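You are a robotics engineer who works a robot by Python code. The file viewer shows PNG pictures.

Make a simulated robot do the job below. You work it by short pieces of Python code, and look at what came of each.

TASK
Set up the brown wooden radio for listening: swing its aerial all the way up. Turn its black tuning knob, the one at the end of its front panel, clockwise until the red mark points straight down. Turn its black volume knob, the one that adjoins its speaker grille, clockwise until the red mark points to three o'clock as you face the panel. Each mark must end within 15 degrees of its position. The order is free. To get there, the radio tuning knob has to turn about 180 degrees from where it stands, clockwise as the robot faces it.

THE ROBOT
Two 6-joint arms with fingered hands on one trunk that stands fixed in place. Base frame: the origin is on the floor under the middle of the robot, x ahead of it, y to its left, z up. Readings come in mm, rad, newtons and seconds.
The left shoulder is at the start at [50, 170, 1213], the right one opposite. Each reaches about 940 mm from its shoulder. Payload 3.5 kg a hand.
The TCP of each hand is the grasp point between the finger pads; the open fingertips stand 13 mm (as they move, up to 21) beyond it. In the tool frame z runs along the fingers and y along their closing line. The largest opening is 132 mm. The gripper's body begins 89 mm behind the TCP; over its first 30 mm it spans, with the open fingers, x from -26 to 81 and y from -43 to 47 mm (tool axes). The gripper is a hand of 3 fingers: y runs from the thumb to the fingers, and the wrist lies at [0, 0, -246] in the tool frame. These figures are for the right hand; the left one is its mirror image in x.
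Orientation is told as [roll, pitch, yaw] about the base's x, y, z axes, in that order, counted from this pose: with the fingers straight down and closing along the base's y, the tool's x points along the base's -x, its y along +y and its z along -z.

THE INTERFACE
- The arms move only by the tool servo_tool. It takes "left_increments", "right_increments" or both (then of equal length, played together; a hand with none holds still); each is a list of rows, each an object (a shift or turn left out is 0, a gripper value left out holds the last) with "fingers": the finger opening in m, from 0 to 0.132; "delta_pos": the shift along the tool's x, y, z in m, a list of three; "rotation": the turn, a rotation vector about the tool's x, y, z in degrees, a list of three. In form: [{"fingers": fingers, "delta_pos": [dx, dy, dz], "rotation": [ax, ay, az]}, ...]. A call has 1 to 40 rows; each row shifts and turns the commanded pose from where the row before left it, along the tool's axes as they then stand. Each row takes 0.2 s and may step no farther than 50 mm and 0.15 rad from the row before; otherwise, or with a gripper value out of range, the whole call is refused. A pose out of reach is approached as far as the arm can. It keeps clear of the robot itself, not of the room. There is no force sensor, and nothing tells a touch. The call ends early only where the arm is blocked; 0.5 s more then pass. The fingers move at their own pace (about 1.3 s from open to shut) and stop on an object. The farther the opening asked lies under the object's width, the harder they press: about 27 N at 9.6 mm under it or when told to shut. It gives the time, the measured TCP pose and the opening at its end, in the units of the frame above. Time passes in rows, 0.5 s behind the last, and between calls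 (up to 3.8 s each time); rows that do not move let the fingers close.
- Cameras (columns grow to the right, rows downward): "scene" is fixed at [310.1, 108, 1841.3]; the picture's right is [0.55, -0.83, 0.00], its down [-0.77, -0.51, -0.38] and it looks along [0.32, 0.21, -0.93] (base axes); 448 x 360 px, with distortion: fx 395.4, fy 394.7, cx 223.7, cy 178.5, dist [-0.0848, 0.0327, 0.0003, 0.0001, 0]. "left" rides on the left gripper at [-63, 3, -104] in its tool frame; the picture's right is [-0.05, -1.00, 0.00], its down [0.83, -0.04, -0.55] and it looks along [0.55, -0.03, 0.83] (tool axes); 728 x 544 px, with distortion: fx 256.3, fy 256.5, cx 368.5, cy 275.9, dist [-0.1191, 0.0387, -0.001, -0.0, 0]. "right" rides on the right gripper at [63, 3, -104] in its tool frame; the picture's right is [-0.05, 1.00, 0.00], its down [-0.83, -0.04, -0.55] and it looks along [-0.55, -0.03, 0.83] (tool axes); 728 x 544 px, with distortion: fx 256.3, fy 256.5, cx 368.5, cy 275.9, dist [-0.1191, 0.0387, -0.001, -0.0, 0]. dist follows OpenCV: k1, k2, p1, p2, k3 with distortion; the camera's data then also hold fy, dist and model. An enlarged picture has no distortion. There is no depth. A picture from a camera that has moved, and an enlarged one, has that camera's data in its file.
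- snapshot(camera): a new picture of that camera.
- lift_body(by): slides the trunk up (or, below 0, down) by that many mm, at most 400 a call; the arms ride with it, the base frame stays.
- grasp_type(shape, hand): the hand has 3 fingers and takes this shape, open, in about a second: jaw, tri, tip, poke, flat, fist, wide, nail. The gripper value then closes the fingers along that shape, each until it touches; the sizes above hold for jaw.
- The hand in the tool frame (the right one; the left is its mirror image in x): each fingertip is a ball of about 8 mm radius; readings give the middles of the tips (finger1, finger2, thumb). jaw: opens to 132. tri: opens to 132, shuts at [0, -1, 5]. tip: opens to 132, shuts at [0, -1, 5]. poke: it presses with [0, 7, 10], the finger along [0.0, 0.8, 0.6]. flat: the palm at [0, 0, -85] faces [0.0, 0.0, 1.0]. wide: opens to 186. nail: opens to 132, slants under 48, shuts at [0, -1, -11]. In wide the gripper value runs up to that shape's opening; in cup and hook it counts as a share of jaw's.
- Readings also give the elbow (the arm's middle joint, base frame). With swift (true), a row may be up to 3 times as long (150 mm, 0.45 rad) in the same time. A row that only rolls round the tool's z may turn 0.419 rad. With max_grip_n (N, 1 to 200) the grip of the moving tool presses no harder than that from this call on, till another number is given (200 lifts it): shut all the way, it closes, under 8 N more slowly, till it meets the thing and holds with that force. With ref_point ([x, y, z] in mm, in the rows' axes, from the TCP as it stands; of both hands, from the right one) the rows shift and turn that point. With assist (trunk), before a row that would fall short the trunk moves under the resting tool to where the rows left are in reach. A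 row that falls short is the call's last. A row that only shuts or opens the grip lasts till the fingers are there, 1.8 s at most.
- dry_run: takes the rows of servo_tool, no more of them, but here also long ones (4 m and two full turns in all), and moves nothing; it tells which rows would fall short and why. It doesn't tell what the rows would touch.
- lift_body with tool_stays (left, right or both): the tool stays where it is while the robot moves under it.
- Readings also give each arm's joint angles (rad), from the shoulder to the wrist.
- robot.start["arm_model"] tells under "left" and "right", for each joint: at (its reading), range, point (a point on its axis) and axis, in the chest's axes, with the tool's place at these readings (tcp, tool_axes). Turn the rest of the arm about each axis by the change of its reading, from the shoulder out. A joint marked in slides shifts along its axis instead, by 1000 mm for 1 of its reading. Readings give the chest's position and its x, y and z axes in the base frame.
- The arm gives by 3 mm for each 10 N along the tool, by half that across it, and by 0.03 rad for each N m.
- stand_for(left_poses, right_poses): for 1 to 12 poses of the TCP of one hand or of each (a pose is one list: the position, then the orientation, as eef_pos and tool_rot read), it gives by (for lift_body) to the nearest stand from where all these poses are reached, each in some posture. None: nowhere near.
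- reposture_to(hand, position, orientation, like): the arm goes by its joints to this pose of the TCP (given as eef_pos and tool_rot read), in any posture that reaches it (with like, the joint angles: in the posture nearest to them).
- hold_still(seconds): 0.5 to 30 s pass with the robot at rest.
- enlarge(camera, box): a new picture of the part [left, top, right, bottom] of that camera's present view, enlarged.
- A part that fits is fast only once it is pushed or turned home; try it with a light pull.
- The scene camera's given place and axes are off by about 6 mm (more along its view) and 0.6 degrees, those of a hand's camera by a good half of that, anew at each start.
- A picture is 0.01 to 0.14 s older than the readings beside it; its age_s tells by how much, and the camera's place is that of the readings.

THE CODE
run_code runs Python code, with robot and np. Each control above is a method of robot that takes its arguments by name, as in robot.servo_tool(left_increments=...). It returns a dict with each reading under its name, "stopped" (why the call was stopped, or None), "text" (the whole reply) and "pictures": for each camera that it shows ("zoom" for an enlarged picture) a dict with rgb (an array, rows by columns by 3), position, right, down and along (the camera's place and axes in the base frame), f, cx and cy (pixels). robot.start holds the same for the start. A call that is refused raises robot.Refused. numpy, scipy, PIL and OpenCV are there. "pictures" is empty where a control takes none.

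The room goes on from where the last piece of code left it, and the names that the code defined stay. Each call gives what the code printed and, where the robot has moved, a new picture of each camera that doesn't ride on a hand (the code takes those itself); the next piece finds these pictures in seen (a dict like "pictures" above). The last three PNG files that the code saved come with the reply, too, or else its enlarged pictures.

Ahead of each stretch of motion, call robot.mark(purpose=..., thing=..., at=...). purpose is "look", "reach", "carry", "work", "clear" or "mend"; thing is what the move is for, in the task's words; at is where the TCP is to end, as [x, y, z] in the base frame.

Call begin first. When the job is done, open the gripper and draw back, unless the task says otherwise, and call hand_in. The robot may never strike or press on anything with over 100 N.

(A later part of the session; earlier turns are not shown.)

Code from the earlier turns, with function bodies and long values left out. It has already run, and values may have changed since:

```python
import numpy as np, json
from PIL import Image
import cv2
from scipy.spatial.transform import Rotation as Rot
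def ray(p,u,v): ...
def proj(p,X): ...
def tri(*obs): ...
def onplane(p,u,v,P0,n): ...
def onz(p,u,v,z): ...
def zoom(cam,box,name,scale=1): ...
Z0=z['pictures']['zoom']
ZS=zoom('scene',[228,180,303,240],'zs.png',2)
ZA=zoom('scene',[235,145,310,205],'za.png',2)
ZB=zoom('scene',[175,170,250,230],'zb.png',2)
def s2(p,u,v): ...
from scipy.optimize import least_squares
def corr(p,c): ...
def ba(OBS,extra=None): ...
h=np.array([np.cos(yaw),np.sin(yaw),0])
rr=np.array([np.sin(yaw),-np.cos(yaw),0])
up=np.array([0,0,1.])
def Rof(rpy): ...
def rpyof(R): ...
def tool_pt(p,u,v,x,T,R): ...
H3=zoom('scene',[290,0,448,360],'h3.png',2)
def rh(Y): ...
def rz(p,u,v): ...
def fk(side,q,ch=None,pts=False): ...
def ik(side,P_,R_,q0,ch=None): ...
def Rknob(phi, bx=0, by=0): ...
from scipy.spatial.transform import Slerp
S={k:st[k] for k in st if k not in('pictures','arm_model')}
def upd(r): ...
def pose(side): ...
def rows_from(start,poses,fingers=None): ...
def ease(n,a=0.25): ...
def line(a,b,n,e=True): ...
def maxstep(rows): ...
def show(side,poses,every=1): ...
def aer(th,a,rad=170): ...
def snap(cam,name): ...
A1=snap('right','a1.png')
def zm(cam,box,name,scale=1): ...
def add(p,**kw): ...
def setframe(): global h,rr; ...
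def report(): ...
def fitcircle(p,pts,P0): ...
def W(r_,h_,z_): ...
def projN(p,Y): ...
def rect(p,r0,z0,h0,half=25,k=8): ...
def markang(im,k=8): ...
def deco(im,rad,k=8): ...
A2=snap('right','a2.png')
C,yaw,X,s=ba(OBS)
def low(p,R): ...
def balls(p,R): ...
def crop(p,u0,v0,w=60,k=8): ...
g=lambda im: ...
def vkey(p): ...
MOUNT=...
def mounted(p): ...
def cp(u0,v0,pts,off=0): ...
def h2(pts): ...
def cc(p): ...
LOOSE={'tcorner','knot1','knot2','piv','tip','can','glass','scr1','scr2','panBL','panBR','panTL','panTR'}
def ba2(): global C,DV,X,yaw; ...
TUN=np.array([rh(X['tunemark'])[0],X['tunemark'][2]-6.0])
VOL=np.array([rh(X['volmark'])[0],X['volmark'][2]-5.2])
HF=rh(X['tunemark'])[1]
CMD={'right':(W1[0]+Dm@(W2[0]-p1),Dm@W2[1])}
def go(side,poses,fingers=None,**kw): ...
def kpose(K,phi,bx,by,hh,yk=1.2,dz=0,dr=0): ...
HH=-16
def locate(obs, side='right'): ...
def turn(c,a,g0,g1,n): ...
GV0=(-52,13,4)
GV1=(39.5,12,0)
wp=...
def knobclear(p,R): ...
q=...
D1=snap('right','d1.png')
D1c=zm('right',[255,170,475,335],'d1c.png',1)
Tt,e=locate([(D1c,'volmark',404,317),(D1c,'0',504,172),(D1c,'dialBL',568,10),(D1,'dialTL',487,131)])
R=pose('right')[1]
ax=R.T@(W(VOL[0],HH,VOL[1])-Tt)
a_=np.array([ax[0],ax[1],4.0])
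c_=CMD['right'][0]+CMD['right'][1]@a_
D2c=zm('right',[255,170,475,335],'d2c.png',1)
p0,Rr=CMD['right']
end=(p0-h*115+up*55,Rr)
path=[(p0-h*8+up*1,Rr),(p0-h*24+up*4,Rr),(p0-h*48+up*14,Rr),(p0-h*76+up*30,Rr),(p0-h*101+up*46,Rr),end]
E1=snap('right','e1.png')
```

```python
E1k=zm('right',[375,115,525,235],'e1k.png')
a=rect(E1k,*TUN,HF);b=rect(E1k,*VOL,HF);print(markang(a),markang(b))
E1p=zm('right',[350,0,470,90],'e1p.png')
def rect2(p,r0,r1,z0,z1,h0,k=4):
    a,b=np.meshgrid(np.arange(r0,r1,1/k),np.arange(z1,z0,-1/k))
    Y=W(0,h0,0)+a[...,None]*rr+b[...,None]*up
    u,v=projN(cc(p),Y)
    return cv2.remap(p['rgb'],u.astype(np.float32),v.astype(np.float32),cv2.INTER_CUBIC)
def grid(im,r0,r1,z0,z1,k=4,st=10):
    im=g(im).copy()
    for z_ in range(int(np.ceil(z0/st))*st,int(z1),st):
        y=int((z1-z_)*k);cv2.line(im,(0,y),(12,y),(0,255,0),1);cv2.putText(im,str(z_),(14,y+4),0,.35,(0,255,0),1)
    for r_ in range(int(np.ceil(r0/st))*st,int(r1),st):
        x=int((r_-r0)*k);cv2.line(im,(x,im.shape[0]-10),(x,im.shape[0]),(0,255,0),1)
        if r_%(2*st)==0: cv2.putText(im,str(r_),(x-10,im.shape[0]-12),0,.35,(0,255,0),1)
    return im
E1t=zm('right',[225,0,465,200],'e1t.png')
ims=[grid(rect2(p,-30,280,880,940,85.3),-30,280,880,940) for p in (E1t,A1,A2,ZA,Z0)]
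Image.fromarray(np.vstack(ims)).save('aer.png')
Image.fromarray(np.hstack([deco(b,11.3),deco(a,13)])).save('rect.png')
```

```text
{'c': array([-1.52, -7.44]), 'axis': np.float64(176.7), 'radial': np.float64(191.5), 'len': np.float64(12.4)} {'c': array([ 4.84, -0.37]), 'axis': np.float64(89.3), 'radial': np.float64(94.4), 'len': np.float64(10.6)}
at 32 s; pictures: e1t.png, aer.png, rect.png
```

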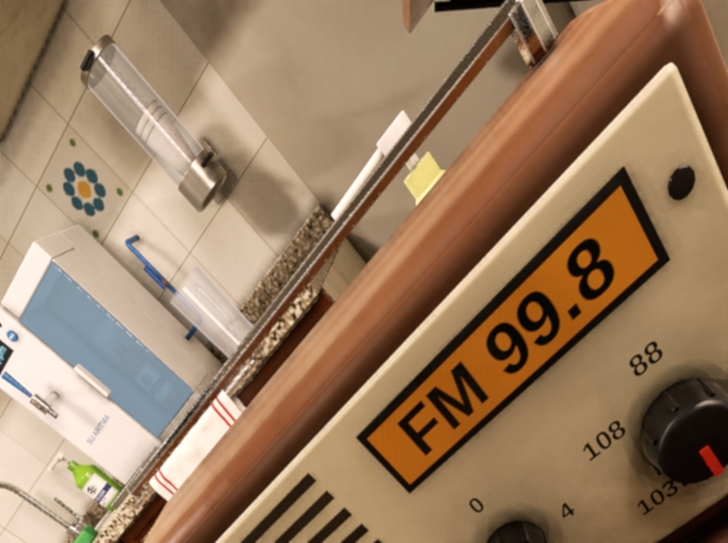

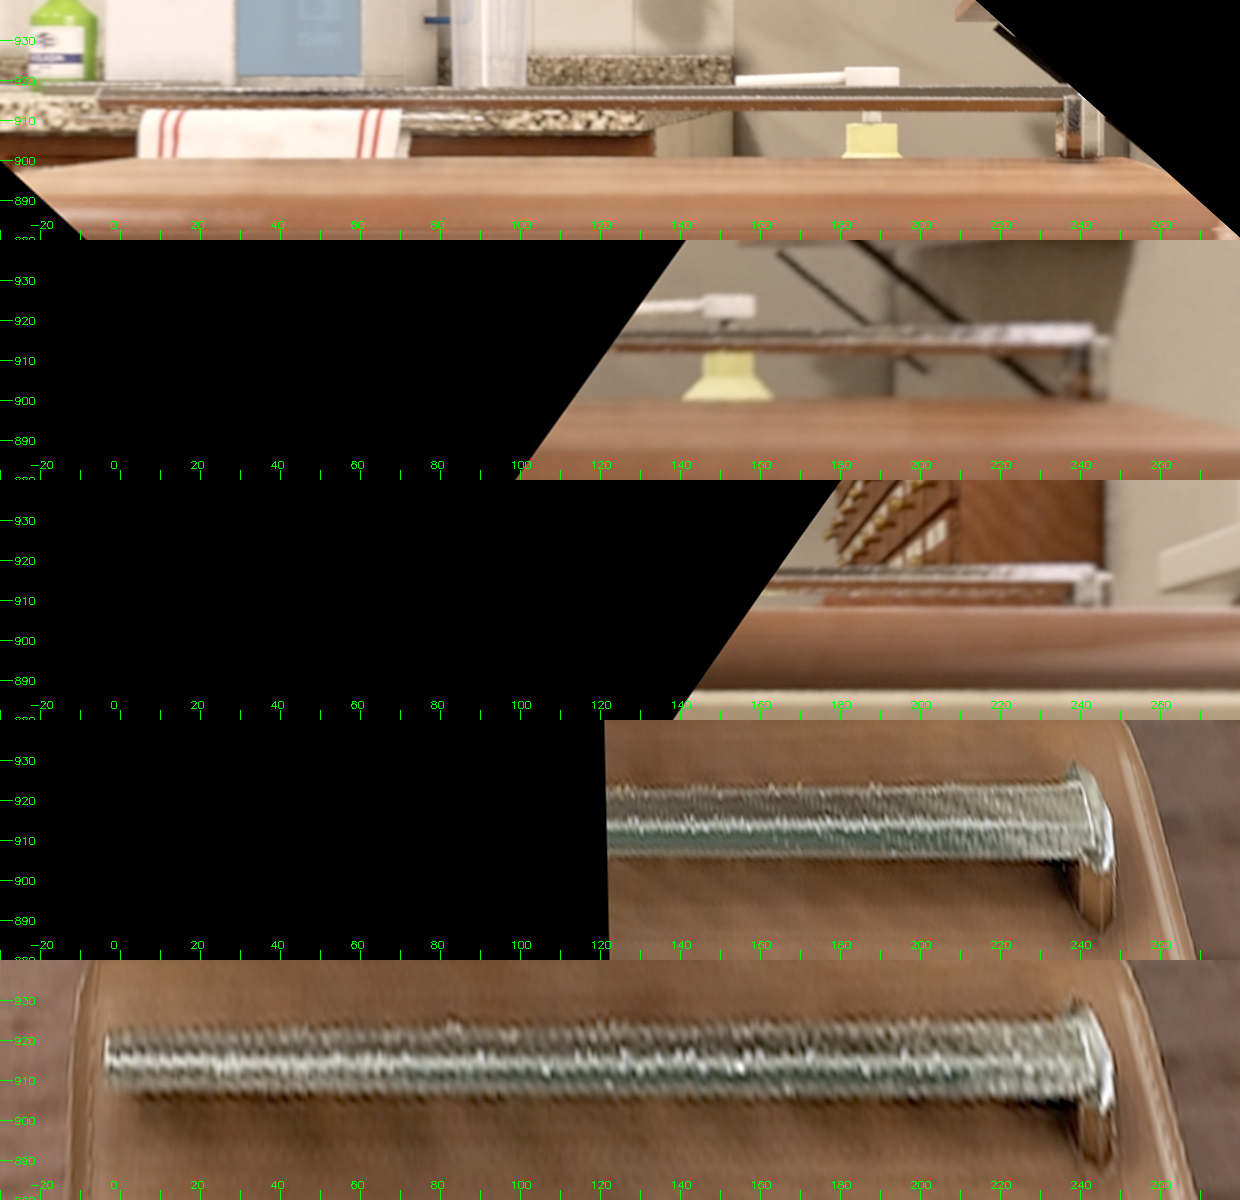

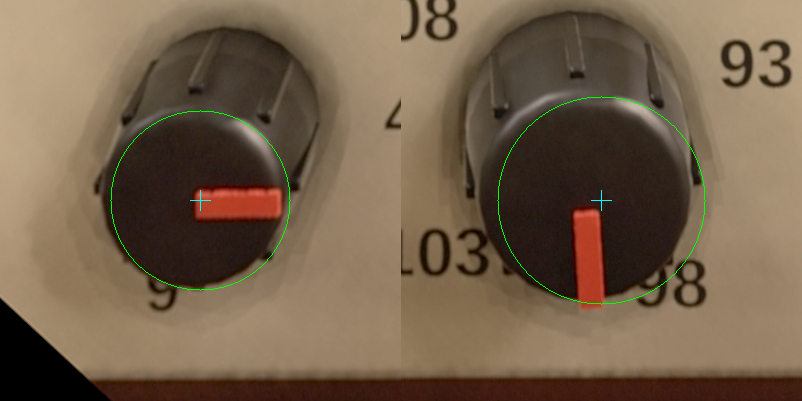

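```python
PIV=W(241.5,85.3,915.5);RAD=170
def aer(th,a,rad=None,back=0,zr=3.0):
    rad=RAD if rad is None else rad
    th=np.radians(th);a=np.radians(a)
    d=-rr*np.cos(th)+up*np.sin(th);n=up*np.cos(th)+rr*np.sin(th)
    zt=-n*np.cos(a)+h*np.sin(a);R=np.array([d,np.cross(zt,d),zt]).T
    return PIV+d*rad-R@np.array([0,-.3,zr+back]),R
CMD['left']=(np.array([431.9,513.5,1207.3]),Rof([0,.001,-.001]))
def bez(a,ctrl,b,n):
    sl=Slerp([0,1],Rot.from_matrix([a[1],b[1]]))
    return [((1-t)**2*a[0]+2*t*(1-t)*ctrl+t*t*b[0],sl(min(t,1)).as_matrix()) for t in ease(n)]
pre=aer(0,4,back=45)
path=bez(CMD['left'],pre[0]+up*130-rr*30,pre,13)
rows=rows_from(CMD['left'],path,0.028);print(maxstep(rows));show('left',path,3)
print(robot.dry_run(left_increments=rows)['text'])
robot.mark(purpose='reach',thing='aerial',at=aer(0,4)[0].round(1).tolist())
r=go('left',path,0.028)
L1=snap('left','l1.png')
L1r=zm('right',[200,0,440,200],'l1r.png')
L1s=zm('scene',[165,130,265,210],'l1s.png',2)
```

```text
(np.float64(40.832007408801566), np.float64(0.07427716385579876))
0 [ 0.7   2.    0.    0.15 -0.   -1.99  0.84] tcp [-166.   75. 1199.] wrist [-166.   75. 1445.]
3 [ 0.53  1.9   0.    0.14 -0.01 -1.88  0.83] tcp [ -77.   78. 1146.] wrist [ -76.   74. 1392.]
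6 [ 0.39  1.77  0.    0.14 -0.02 -1.74  0.75] tcp [   5.   81. 1078.] wrist [   7.   71. 1324.]
9 [ 0.3   1.64  0.    0.15 -0.03 -1.59  0.61] tcp [  56.   82. 1007.] wrist [  57.   68. 1252.]
12 [ 0.28  1.57  0.    0.16 -0.03 -1.5   0.51] tcp [ 71.  82. 963.] wrist [  72.   65. 1209.]
every row is in reach
left fingertips at the last pose, as now bent (base frame): [[677.0, 384.0, 965.0], [660.0, 401.0, 965.0], [564.0, 287.0, 956.0]]
stopped None t 35.6 rh [ 72.4  82.7 966.5] err(r,h,z) [0.9 0.4 3.1] [-0.15 -0.01  0.04]
 width 26.7 [[-11.8, 21.4, 5.0], [11.6, 21.9, 5.2], [0.1, -24.0, 5.5]] [0.278, 1.571, 0.0, 0.157, -0.033, -1.51, 0.513]
at 36 s; pictures: scene, l1.png, l1r.png, l1s.png
```

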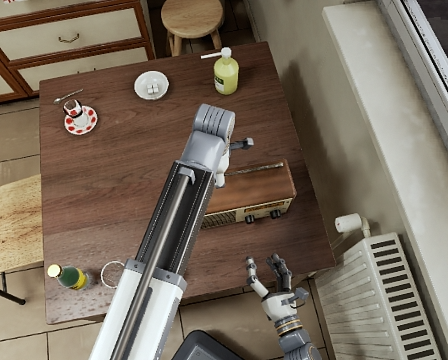

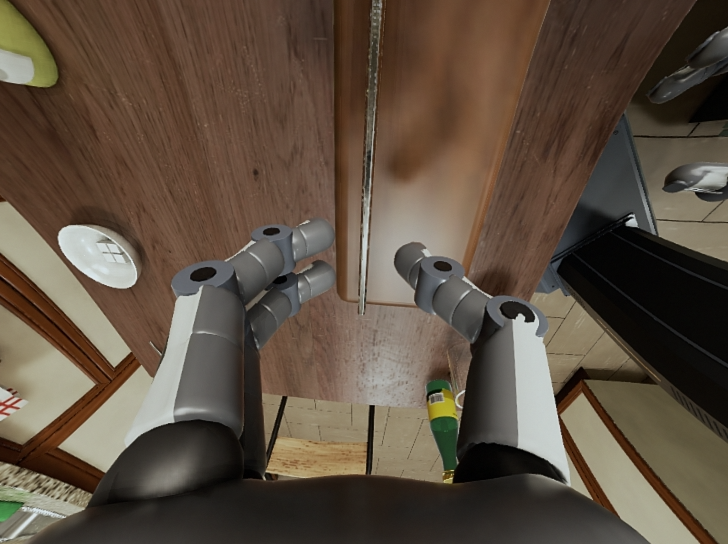

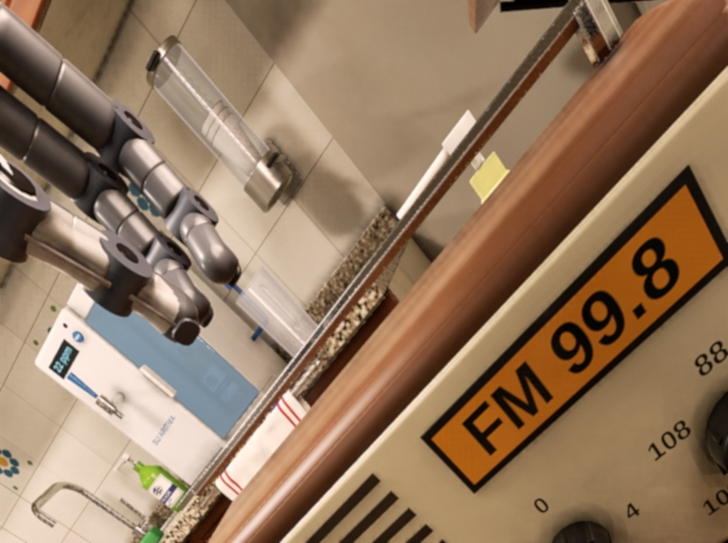

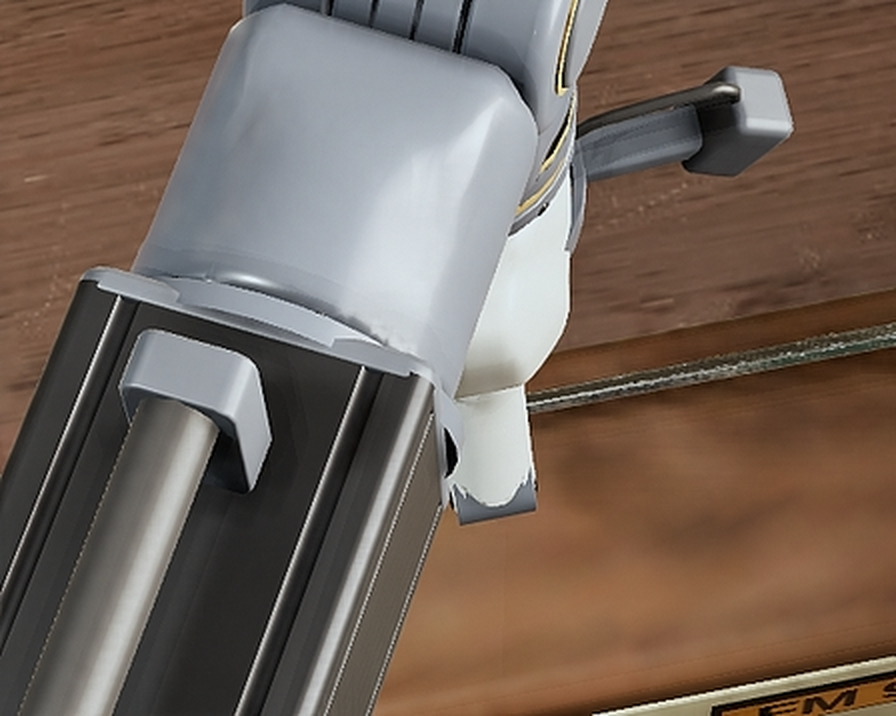

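```python
Tp,Rt=CMD['left']
im=cv2.resize(L1r['rgb'],None,fx=2,fy=2,interpolation=cv2.INTER_CUBIC)
for t in ((-11.8,21.6,5),(11.6,21.8,5.2),(0,-22.5,4)):
    Y=Tp+Rt@np.array(t);u,v=proj(cc(L1r),Y);d=(Y-L1r['position'])@L1r['along']
    cv2.circle(im,(int(2*u),int(2*v)),int(2*8*L1r['f']/d),(0,255,0),1)
for r_ in range(0,241,20):
    u,v=proj(cc(L1r),W(r_,85.3,915.5));cv2.circle(im,(int(2*u),int(2*v)),2,(0,255,255),-1)
Image.fromarray(im[300:1000,100:900]).save('ov.png')
im=cv2.resize(L1['rgb'],None,fx=2,fy=2,interpolation=cv2.INTER_CUBIC)
for t in ((-11.8,21.6,5),(11.6,21.8,5.2),(0,-22.5,4)):
    Y=np.array(t,float);q=corr(mounted(L1),C['left']);u,v=proj(q,Y);d=(Y-q['position'])@q['along']
    cv2.circle(im,(int(2*u),int(2*v)),int(2*8*L1['f']/d),(0,255,0),1)
for r_ in list(range(0,241,20))+[-3.3]:
    u,v=proj(cc(L1),W(r_,85.3,915.5));cv2.circle(im,(int(2*u),int(2*v)),2,(0,255,255),-1)
Image.fromarray(im[0:700,450:1000]).save('ov2.png')
print(rh(L1['position']-Rt@MOUNT['left']['position']),rh(Tp))
```

```text
[ 71.554  84.348 965.244] [ 71.5    82.251 963.404]
at 36 s; pictures: ov.png, ov2.png
```

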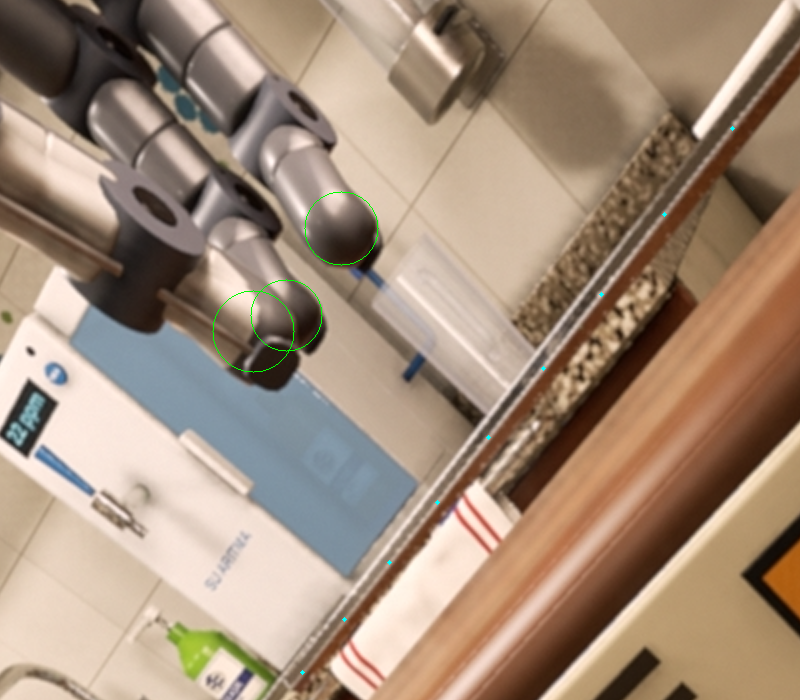

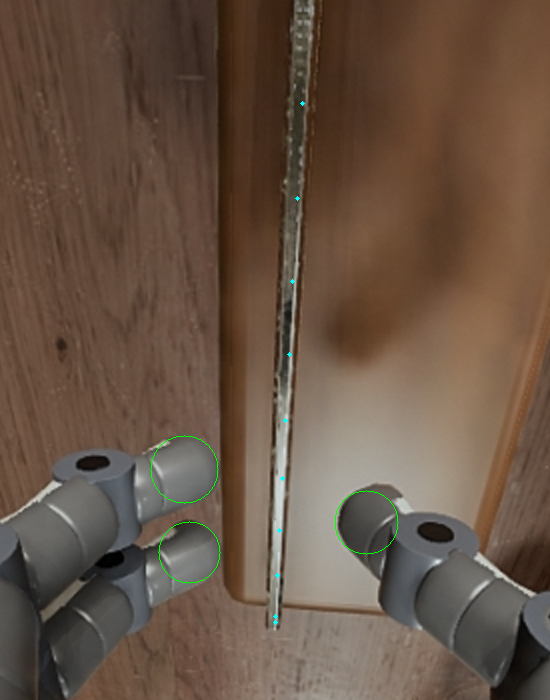

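```python
path=[aer(0,4,back=b) for b in (38,26,14,5,0)]
r=go('left',path+[path[-1]],[None]*5+[0.0],max_grip_n=8)
L2=snap('left','l2.png')
L2c=zm('left',[285,190,455,317],'l2c.png')
L2r=zm('right',[200,60,360,180],'l2r.png')
```

```text
stopped None t 38.2 rh [ 71.9  85.9 921.1] err(r,h,z) [0.4 0.5 2.6] [-0.15 -0.01  0.04]
 width 1.7 [[-11.2, 10.4, 4.6], [11.9, 11.1, 4.9], [0.0, -9.6, 3.2]] [0.281, 1.492, 0.0, 0.161, -0.033, -1.431, 0.511]
at 38 s; pictures: scene, l2.png, l2c.png, l2r.png
```

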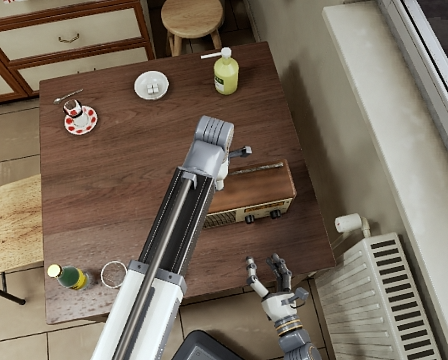

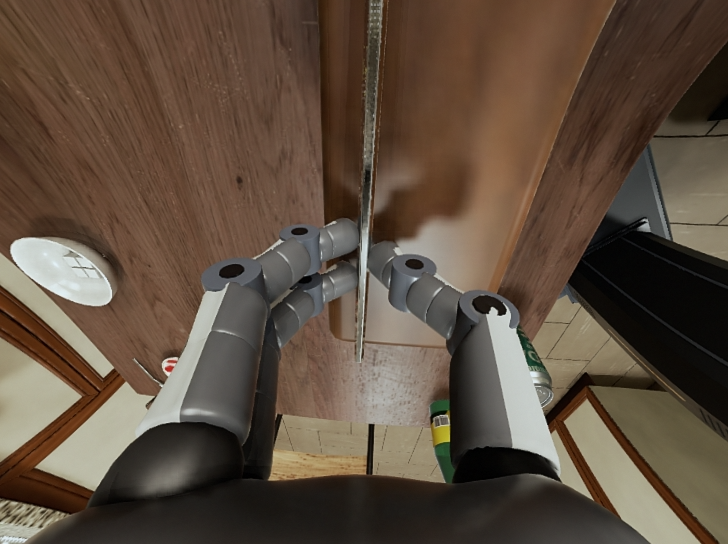

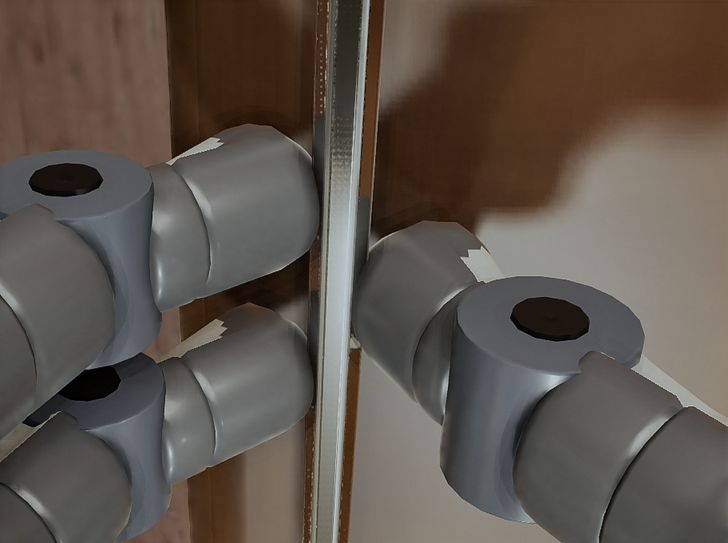

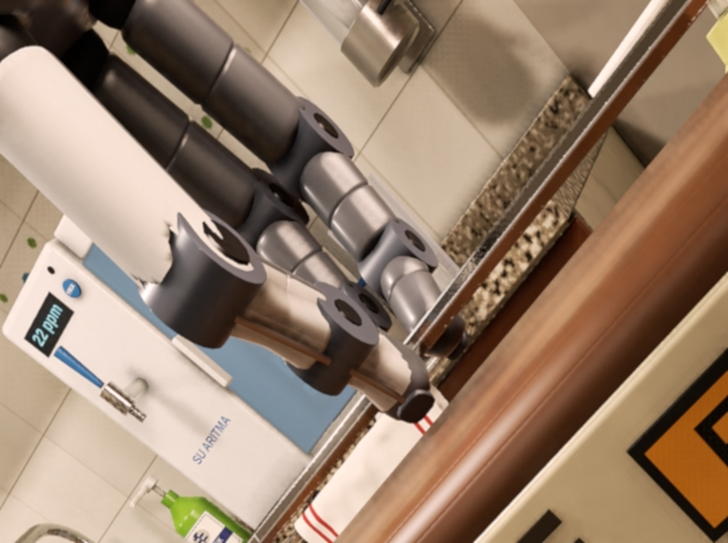

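```python
def aof(th): return 4+62*min(th,90)/90
def arc(t0,t1,n): return [aer(t0+(t1-t0)*t,aof(t0+(t1-t0)*t)) for t in ease(n)]
path=arc(0,74,16)
full=path+arc(74,98,4)
show('left',full,3);print(maxstep(rows_from(CMD['left'],path)))
d=robot.dry_run(left_increments=rows_from(CMD['left'],full))['text'];print(d)
assert 'every row is in reach' in d
robot.mark(purpose='work',thing='aerial',at=aer(90,aof(90))[0].round(1).tolist())
r=go('left',path)
L3=snap('left','l3.png')
L3c=zm('left',[285,190,455,317],'l3c.png')
L3r=snap('right','l3r.png')
```

```text
0 [ 0.26  1.5   0.    0.16 -0.08 -1.43  0.53] tcp [ 72.  85. 924.] wrist [  80.   62. 1169.]
3 [ 0.15  1.54  0.    0.16 -0.34 -1.49  0.63] tcp [ 77.  85. 960.] wrist [ 136.   26. 1192.]
6 [-0.    1.54  0.    0.17 -0.69 -1.58  0.67] tcp [  98.   84. 1006.] wrist [ 213.  -22. 1196.]
9 [-0.13  1.51  0.    0.19 -1.01 -1.64  0.61] tcp [ 131.   84. 1044.] wrist [ 277.  -65. 1174.]
12 [-0.22  1.45  0.    0.21 -1.28 -1.64  0.48] tcp [ 171.   83. 1070.] wrist [ 318. -102. 1139.]
15 [-0.25  1.42  0.    0.22 -1.4  -1.61  0.39] tcp [ 197.   83. 1079.] wrist [ 332. -118. 1118.]
18 [-0.3   1.36  0.    0.23 -1.61 -1.51  0.15] tcp [ 253.   83. 1085.] wrist [ 353. -142. 1079.]
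19 [-0.31  1.35  0.    0.24 -1.64 -1.52  0.09] tcp [ 267.   83. 1084.] wrist [ 366. -142. 1070.]
(np.float64(16.850302710332986), np.float64(0.1206259144088786))
every row is in reach
left fingertips at the last pose, as now bent (base frame): [[764.0, 204.0, 1072.0], [767.0, 202.0, 1096.0], [747.0, 209.0, 1087.0]]
stopped None t 41.8 rh [ 198.1   82.2 1080.9] err(r,h,z) [ 1.6 -0.8  1.4] [-0.    0.12 -0.  ]
 width 3.5 [[-11.7, 10.7, 5.2], [12.0, 10.8, 6.7], [-0.3, -8.2, 3.6]] [-0.255, 1.426, 0.0, 0.215, -1.405, -1.611, 0.382]
at 42 s; pictures: scene, l3.png, l3c.png, l3r.png
```

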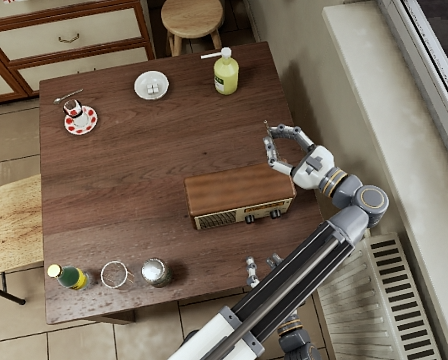

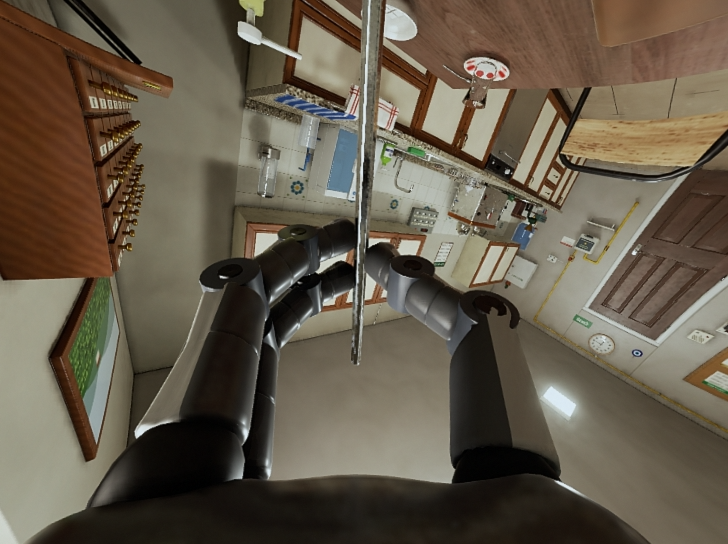

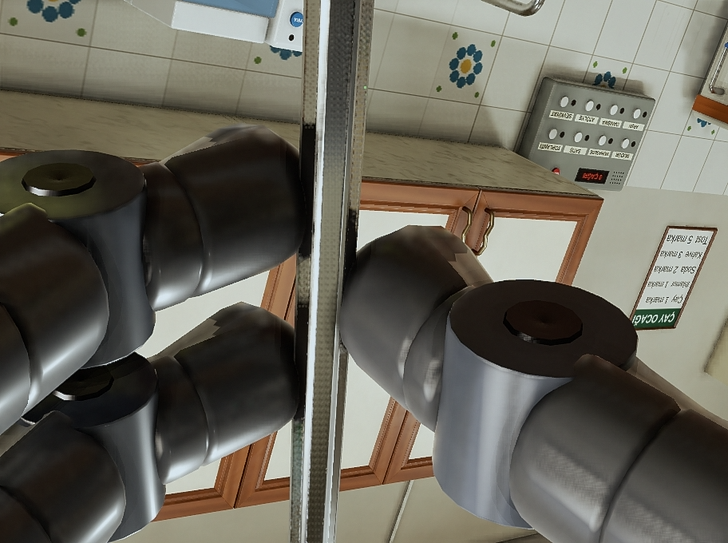

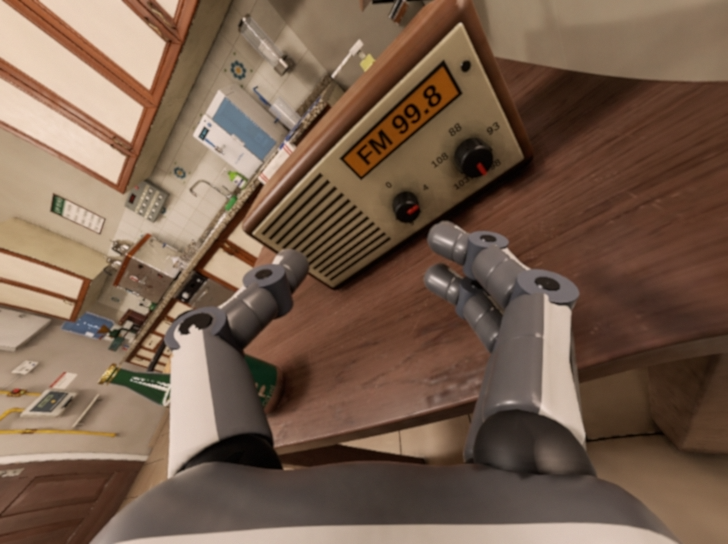

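```python
def radio_shift(name):
    p=zm('right',[230,10,540,295],name)
    return p
Q1=zm('right',[375,115,525,235],'q1.png')
def flow(pa,pb,pts,w=30):
    A=cv2.cvtColor(pa['rgb'],cv2.COLOR_RGB2GRAY);B=cv2.cvtColor(pb['rgb'],cv2.COLOR_RGB2GRAY)
    p0=np.array(pts,np.float32).reshape(-1,1,2);p1,stt,er=cv2.calcOpticalFlowPyrLK(A,B,p0,None,winSize=(w,w),maxLevel=3)
    return (p1-p0).reshape(-1,2)
def shift(pa,pb,ks):
    pts=[proj(cc(pa),X[k]) for k in ks];f=flow(pa,pb,pts)
    return {k:(f[i]*np.linalg.norm(X[k]-pa['position'])/pa['f']).round(2).tolist() for i,k in enumerate(ks)}
print(shift(E1k,Q1,['88','0','tunemark','volmark']))
Q2=zm('scene',[175,170,250,230],'q2.png',2)
print(shift(ZB,Q2,['panTL','dialTL']))
Y,e=tri((cc(H3),317,12),(cc(A1),497,139));print('sill corner',rh(Y),e)
Q3=zm('scene',[240,100,400,250],'q3.png',2)
```

```text
{'88': [-0.68, -0.17], '0': [-0.68, 0.04], 'tunemark': [-0.65, -0.15], 'volmark': [-0.8, 0.06]}
{'panTL': [0.0, 0.01], 'dialTL': [0.05, -0.01]}
sill corner [476.719 516.657 978.181] [0.5, 0.5]
at 42 s; pictures: q1.png, q2.png, q3.png
```

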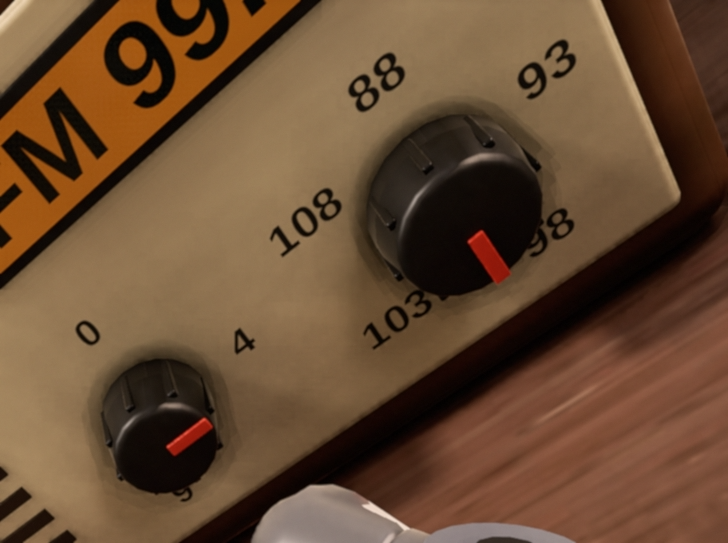

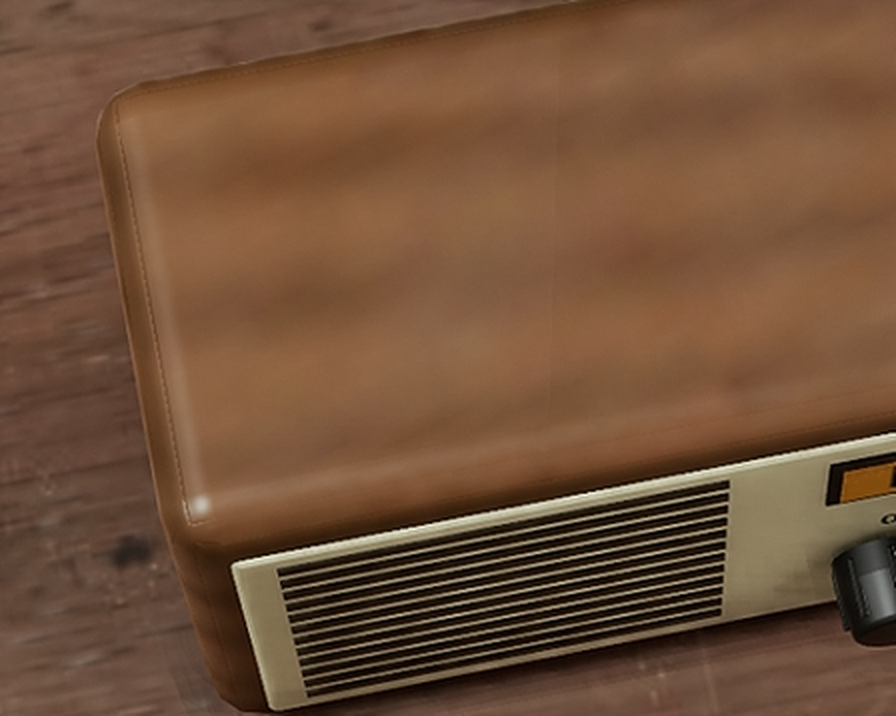

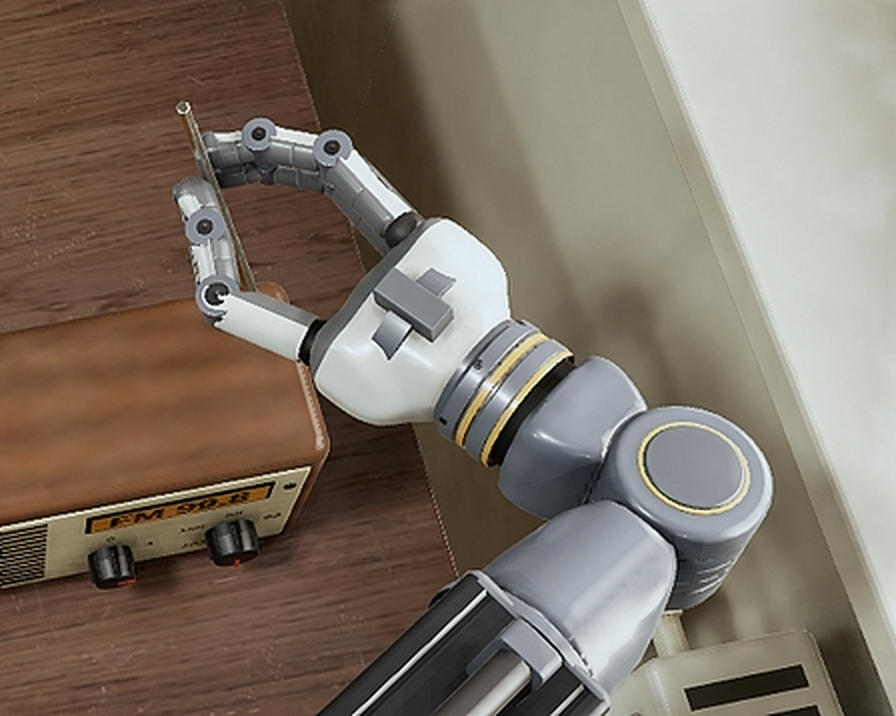

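```python
def aerial_state(tag):
    a=zm('left',[285,190,455,317],tag+'c.png')
    b=zm('scene',[245,100,335,190],tag+'s.png',2)
    q=robot.enlarge(camera='scene',box=[175,170,250,230])['pictures']['zoom']
    print('radio shift',shift(ZB,q,['panTL','dialTL']))
    return a,b
r=go('left',arc(74,84,4))
M1,M1s=aerial_state('m1')
```

```text
stopped None t 43.1 rh [ 226.    80.4 1087.9] err(r,h,z) [ 0.6 -2.4  3.2] [0.11 0.13 0.31]
 width 0.8 [[-11.7, 4.1, 3.2], [11.4, 5.3, 3.3], [0.4, -6.1, 2.9]] [-0.283, 1.393, 0.0, 0.218, -1.525, -1.553, 0.269]
radio shift {'panTL': [5.65, -5.26], 'dialTL': [5.46, -5.54]}
at 43 s; pictures: scene, m1c.png, m1s.png
```

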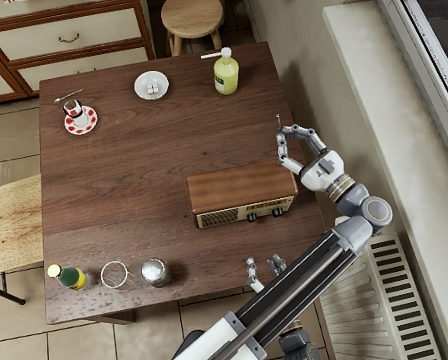

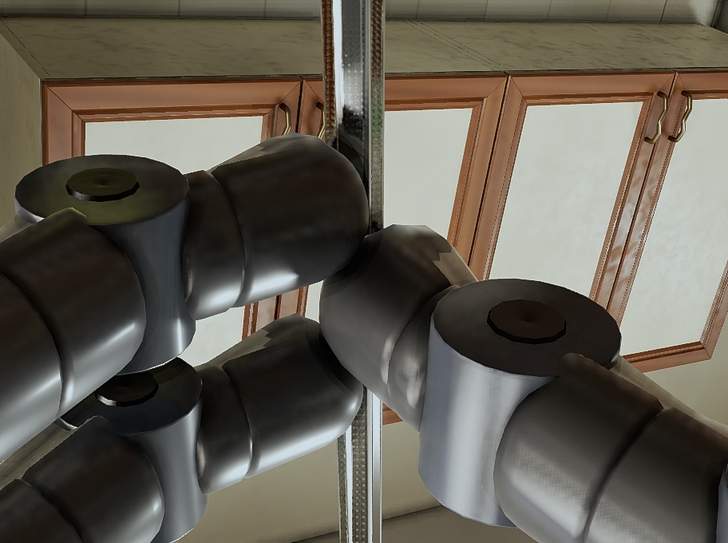

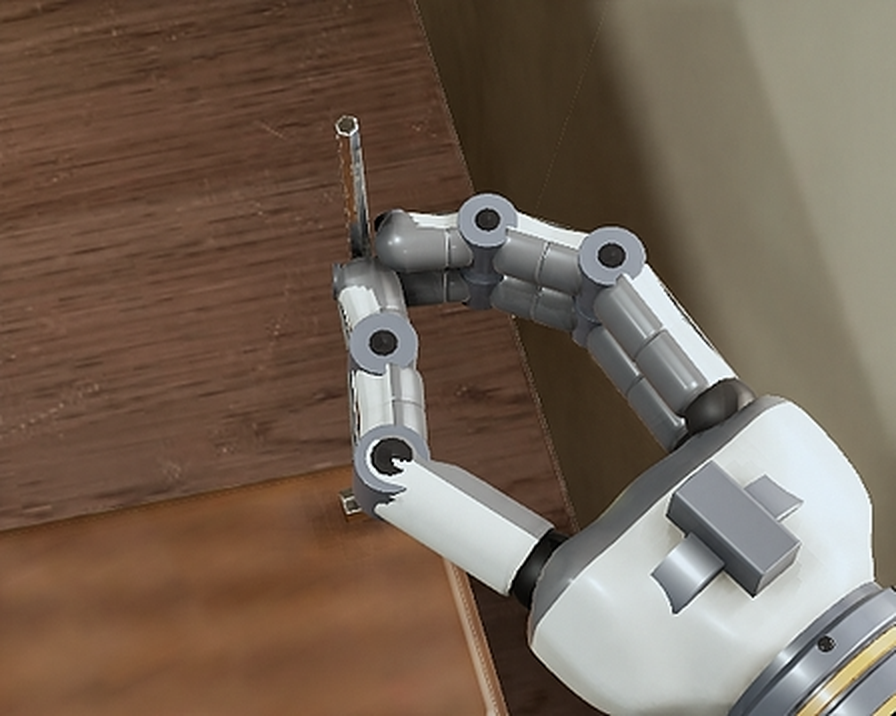

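```python
N1=zm('right',[225,0,545,300],'n1.png',2)
N2=zm('scene',[228,180,303,240],'n2.png',2)
N3=snap('left','n3.png')
print(shift(ZS,N2,['panTR','panBR','dialTR','dialTL','88','0']))
Q4=robot.enlarge(camera='right',box=[375,115,525,235])['pictures']['zoom'];Q4['cam']='right'
print(shift(Q1,Q4,['88','0']))
```

```text
{'panTR': [5.25, -5.82], 'panBR': [5.42, -5.13], 'dialTR': [5.33, -5.79], 'dialTL': [5.48, -5.52], '88': [5.41, -5.45], '0': [5.51, -5.23]}
{'88': [5.41, -7.74], '0': [4.79, -6.75]}
at 43 s; pictures: n1.png, n2.png, n3.png
```

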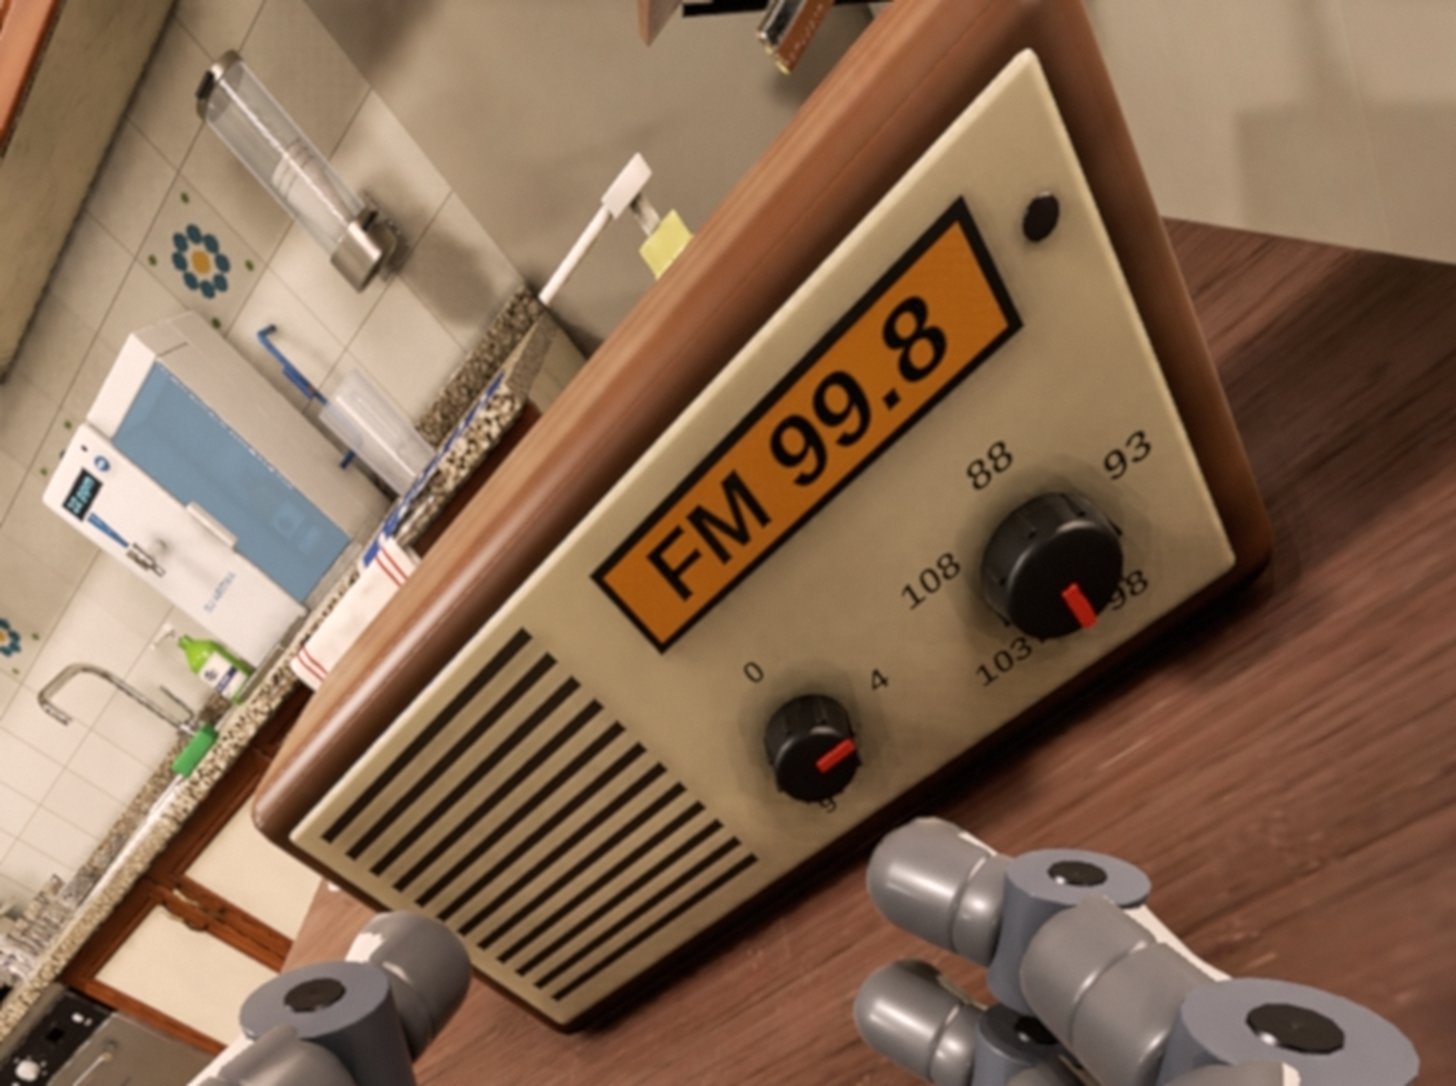

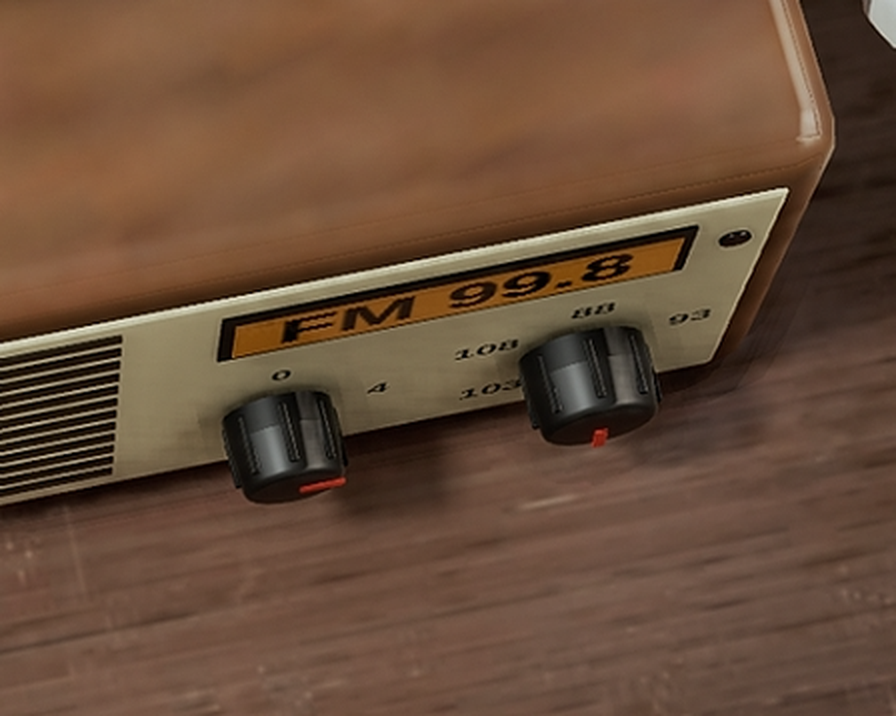

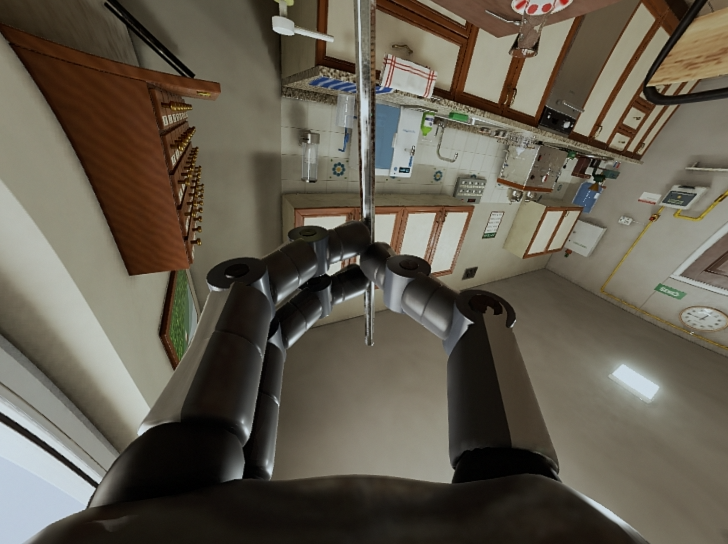

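```python
ob=[(N1,'panTR',1030,50),(N1,'panBR',1234,563),(N1,'panTL',291,838),(N1,'panBL',563,1023),(N1,'dialTR',962,196),(N1,'dialBR',1023,326),(N1,'dialTL',590,575),(N1,'dialBL',663,654),(N1,'88',989,466),(N1,'0',754,672),(N1,'led',1042,217),
    (N2,'panTR',789,188),(N2,'panBR',716,361),(N2,'dialTR',698,226),(N2,'dialBR',683,268),(N2,'dialTL',220,320),(N2,'dialBL',217,361),(N2,'88',594,310),(N2,'0',281,375),(N2,'led',735,237)]
ob=[(p,k,(u-.5)/2,(v-.5)/2) for p,k,u,v in ob]+[(E1,k,*uv) for k,uv in []]
cen=W(127,50,750)
def radiofit(ob):
    def T_(x,Y): return cen+x[0]*rr+x[1]*h+x[2]*up+Rot.from_rotvec(np.radians(x[3]*rr+x[4]*h+x[5]*up)).apply(Y-cen)
    def f(x):
        r=list(x[6:]/1.2)
        for p,k,u,v in ob:
            q=cc(p)
            if p['cam']!='scene': q['position']=q['position']+x[6:]
            Y=T_(x,X[k]);r+=list((proj(q,Y)-[u,v])*np.linalg.norm(Y-q['position'])/p['f']/(.7 if k in LOOSE else .3))
        return r
    s=least_squares(f,np.zeros(9),loss='soft_l1');print('shift r,h,z',s.x[:3],'rot about r,h,z',s.x[3:6],'cam',s.x[6:],'cost',s.cost)
    return lambda Y:T_(s.x,Y)
Tr=radiofit(ob)
pv=Tr(PIV);print('hinge',rh(pv))
Y,e=tri((cc(M1s),345.5/2,125.5/2),(cc(N3),370,344.5));print('tip',rh(Y),e,'len',np.linalg.norm(Y-pv),'angle',np.degrees(np.arctan2((Y-pv)[2],-(Y-pv)@rr)))
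def onsphere(p,u,v,c,L):
    o,d=ray(p,u,v);b=(c-o)@d;return o+d*(b-np.sqrt(b*b-(c-o)@(c-o)+L*L))
Y=onsphere(cc(M1s),345.5/2,125.5/2,pv,245);print(rh(Y),np.degrees(np.arctan2((Y-pv)[2],-(Y-pv)@rr)))
Y=onsphere(cc(Q3),183/2,107/2,PIV,245);print('before',rh(Y),np.degrees(np.arctan2((Y-PIV)[2],-(Y-PIV)@rr)))
print(S['left_eef_pos'],rh(N3['position']-pose('left')[1]@MOUNT['left']['position']),rh(CMD['left'][0]))
```

```text
shift r,h,z [6.401 3.227 0.44 ] rot about r,h,z [-0.506 -0.074  0.079] cam [-0.393 -0.598  0.652] cost 7.952238919079481
hinge [247.637  90.146 915.769]
tip [ 204.259   90.621 1157.472] [0.1, 0.1] len 245.56417781540023 angle 79.82569875441582
[ 204.285   90.889 1156.902] 79.80799603623221
before [ 177.786   84.822 1152.07 ] 74.92653778102243
[724.4, 229.9, 1087.9] [ 224.304   82.145 1087.096] [ 225.4     82.796 1084.744]
at 43 s; pictures: none, as the robot has not moved
```

```python
p0,Rl=CMD['left'];zt=Rl[:,2]
offs=[-zt*3,-zt*9,-zt*20-h*2,-zt*30-h*16,-zt*34-h*42,-zt*34-h*68,-zt*34-h*84]
path=[(p0+o,Rl) for o in offs]
rows=rows_from(CMD['left'],path);d=robot.dry_run(left_increments=rows)['text'];print(d)
assert 'every row is in reach' in d
robot.mark(purpose='clear',thing='aerial',at=path[-1][0].round(1).tolist())
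r=go('left',path,[None,None,0.06,0.06,0.06,0.06,0.06])
O1=snap('left','o1.png')
O2=zm('scene',[245,100,335,190],'o2.png',2)
O3=zm('right',[225,0,545,300],'o3.png',2)
```

```text
every row is in reach
left fingertips at the last pose, as now bent (base frame): [[663.0, 140.0, 1076.0], [661.0, 141.0, 1100.0], [651.0, 144.0, 1087.0]]
stopped None t 44.9 rh [ 242.   -32.1 1087.8] err(r,h,z) [ 0.6 -0.9  1.4] [-0.07 -0.01  0.08]
 width 59.4 [[-11.6, 37.7, 5.5], [11.8, 37.5, 5.6], [-0.8, -39.2, 4.0]] [-0.463, 1.386, 0.0, 0.187, -1.491, -1.728, 0.288]
at 45 s; pictures: scene, o1.png, o2.png, o3.png
```

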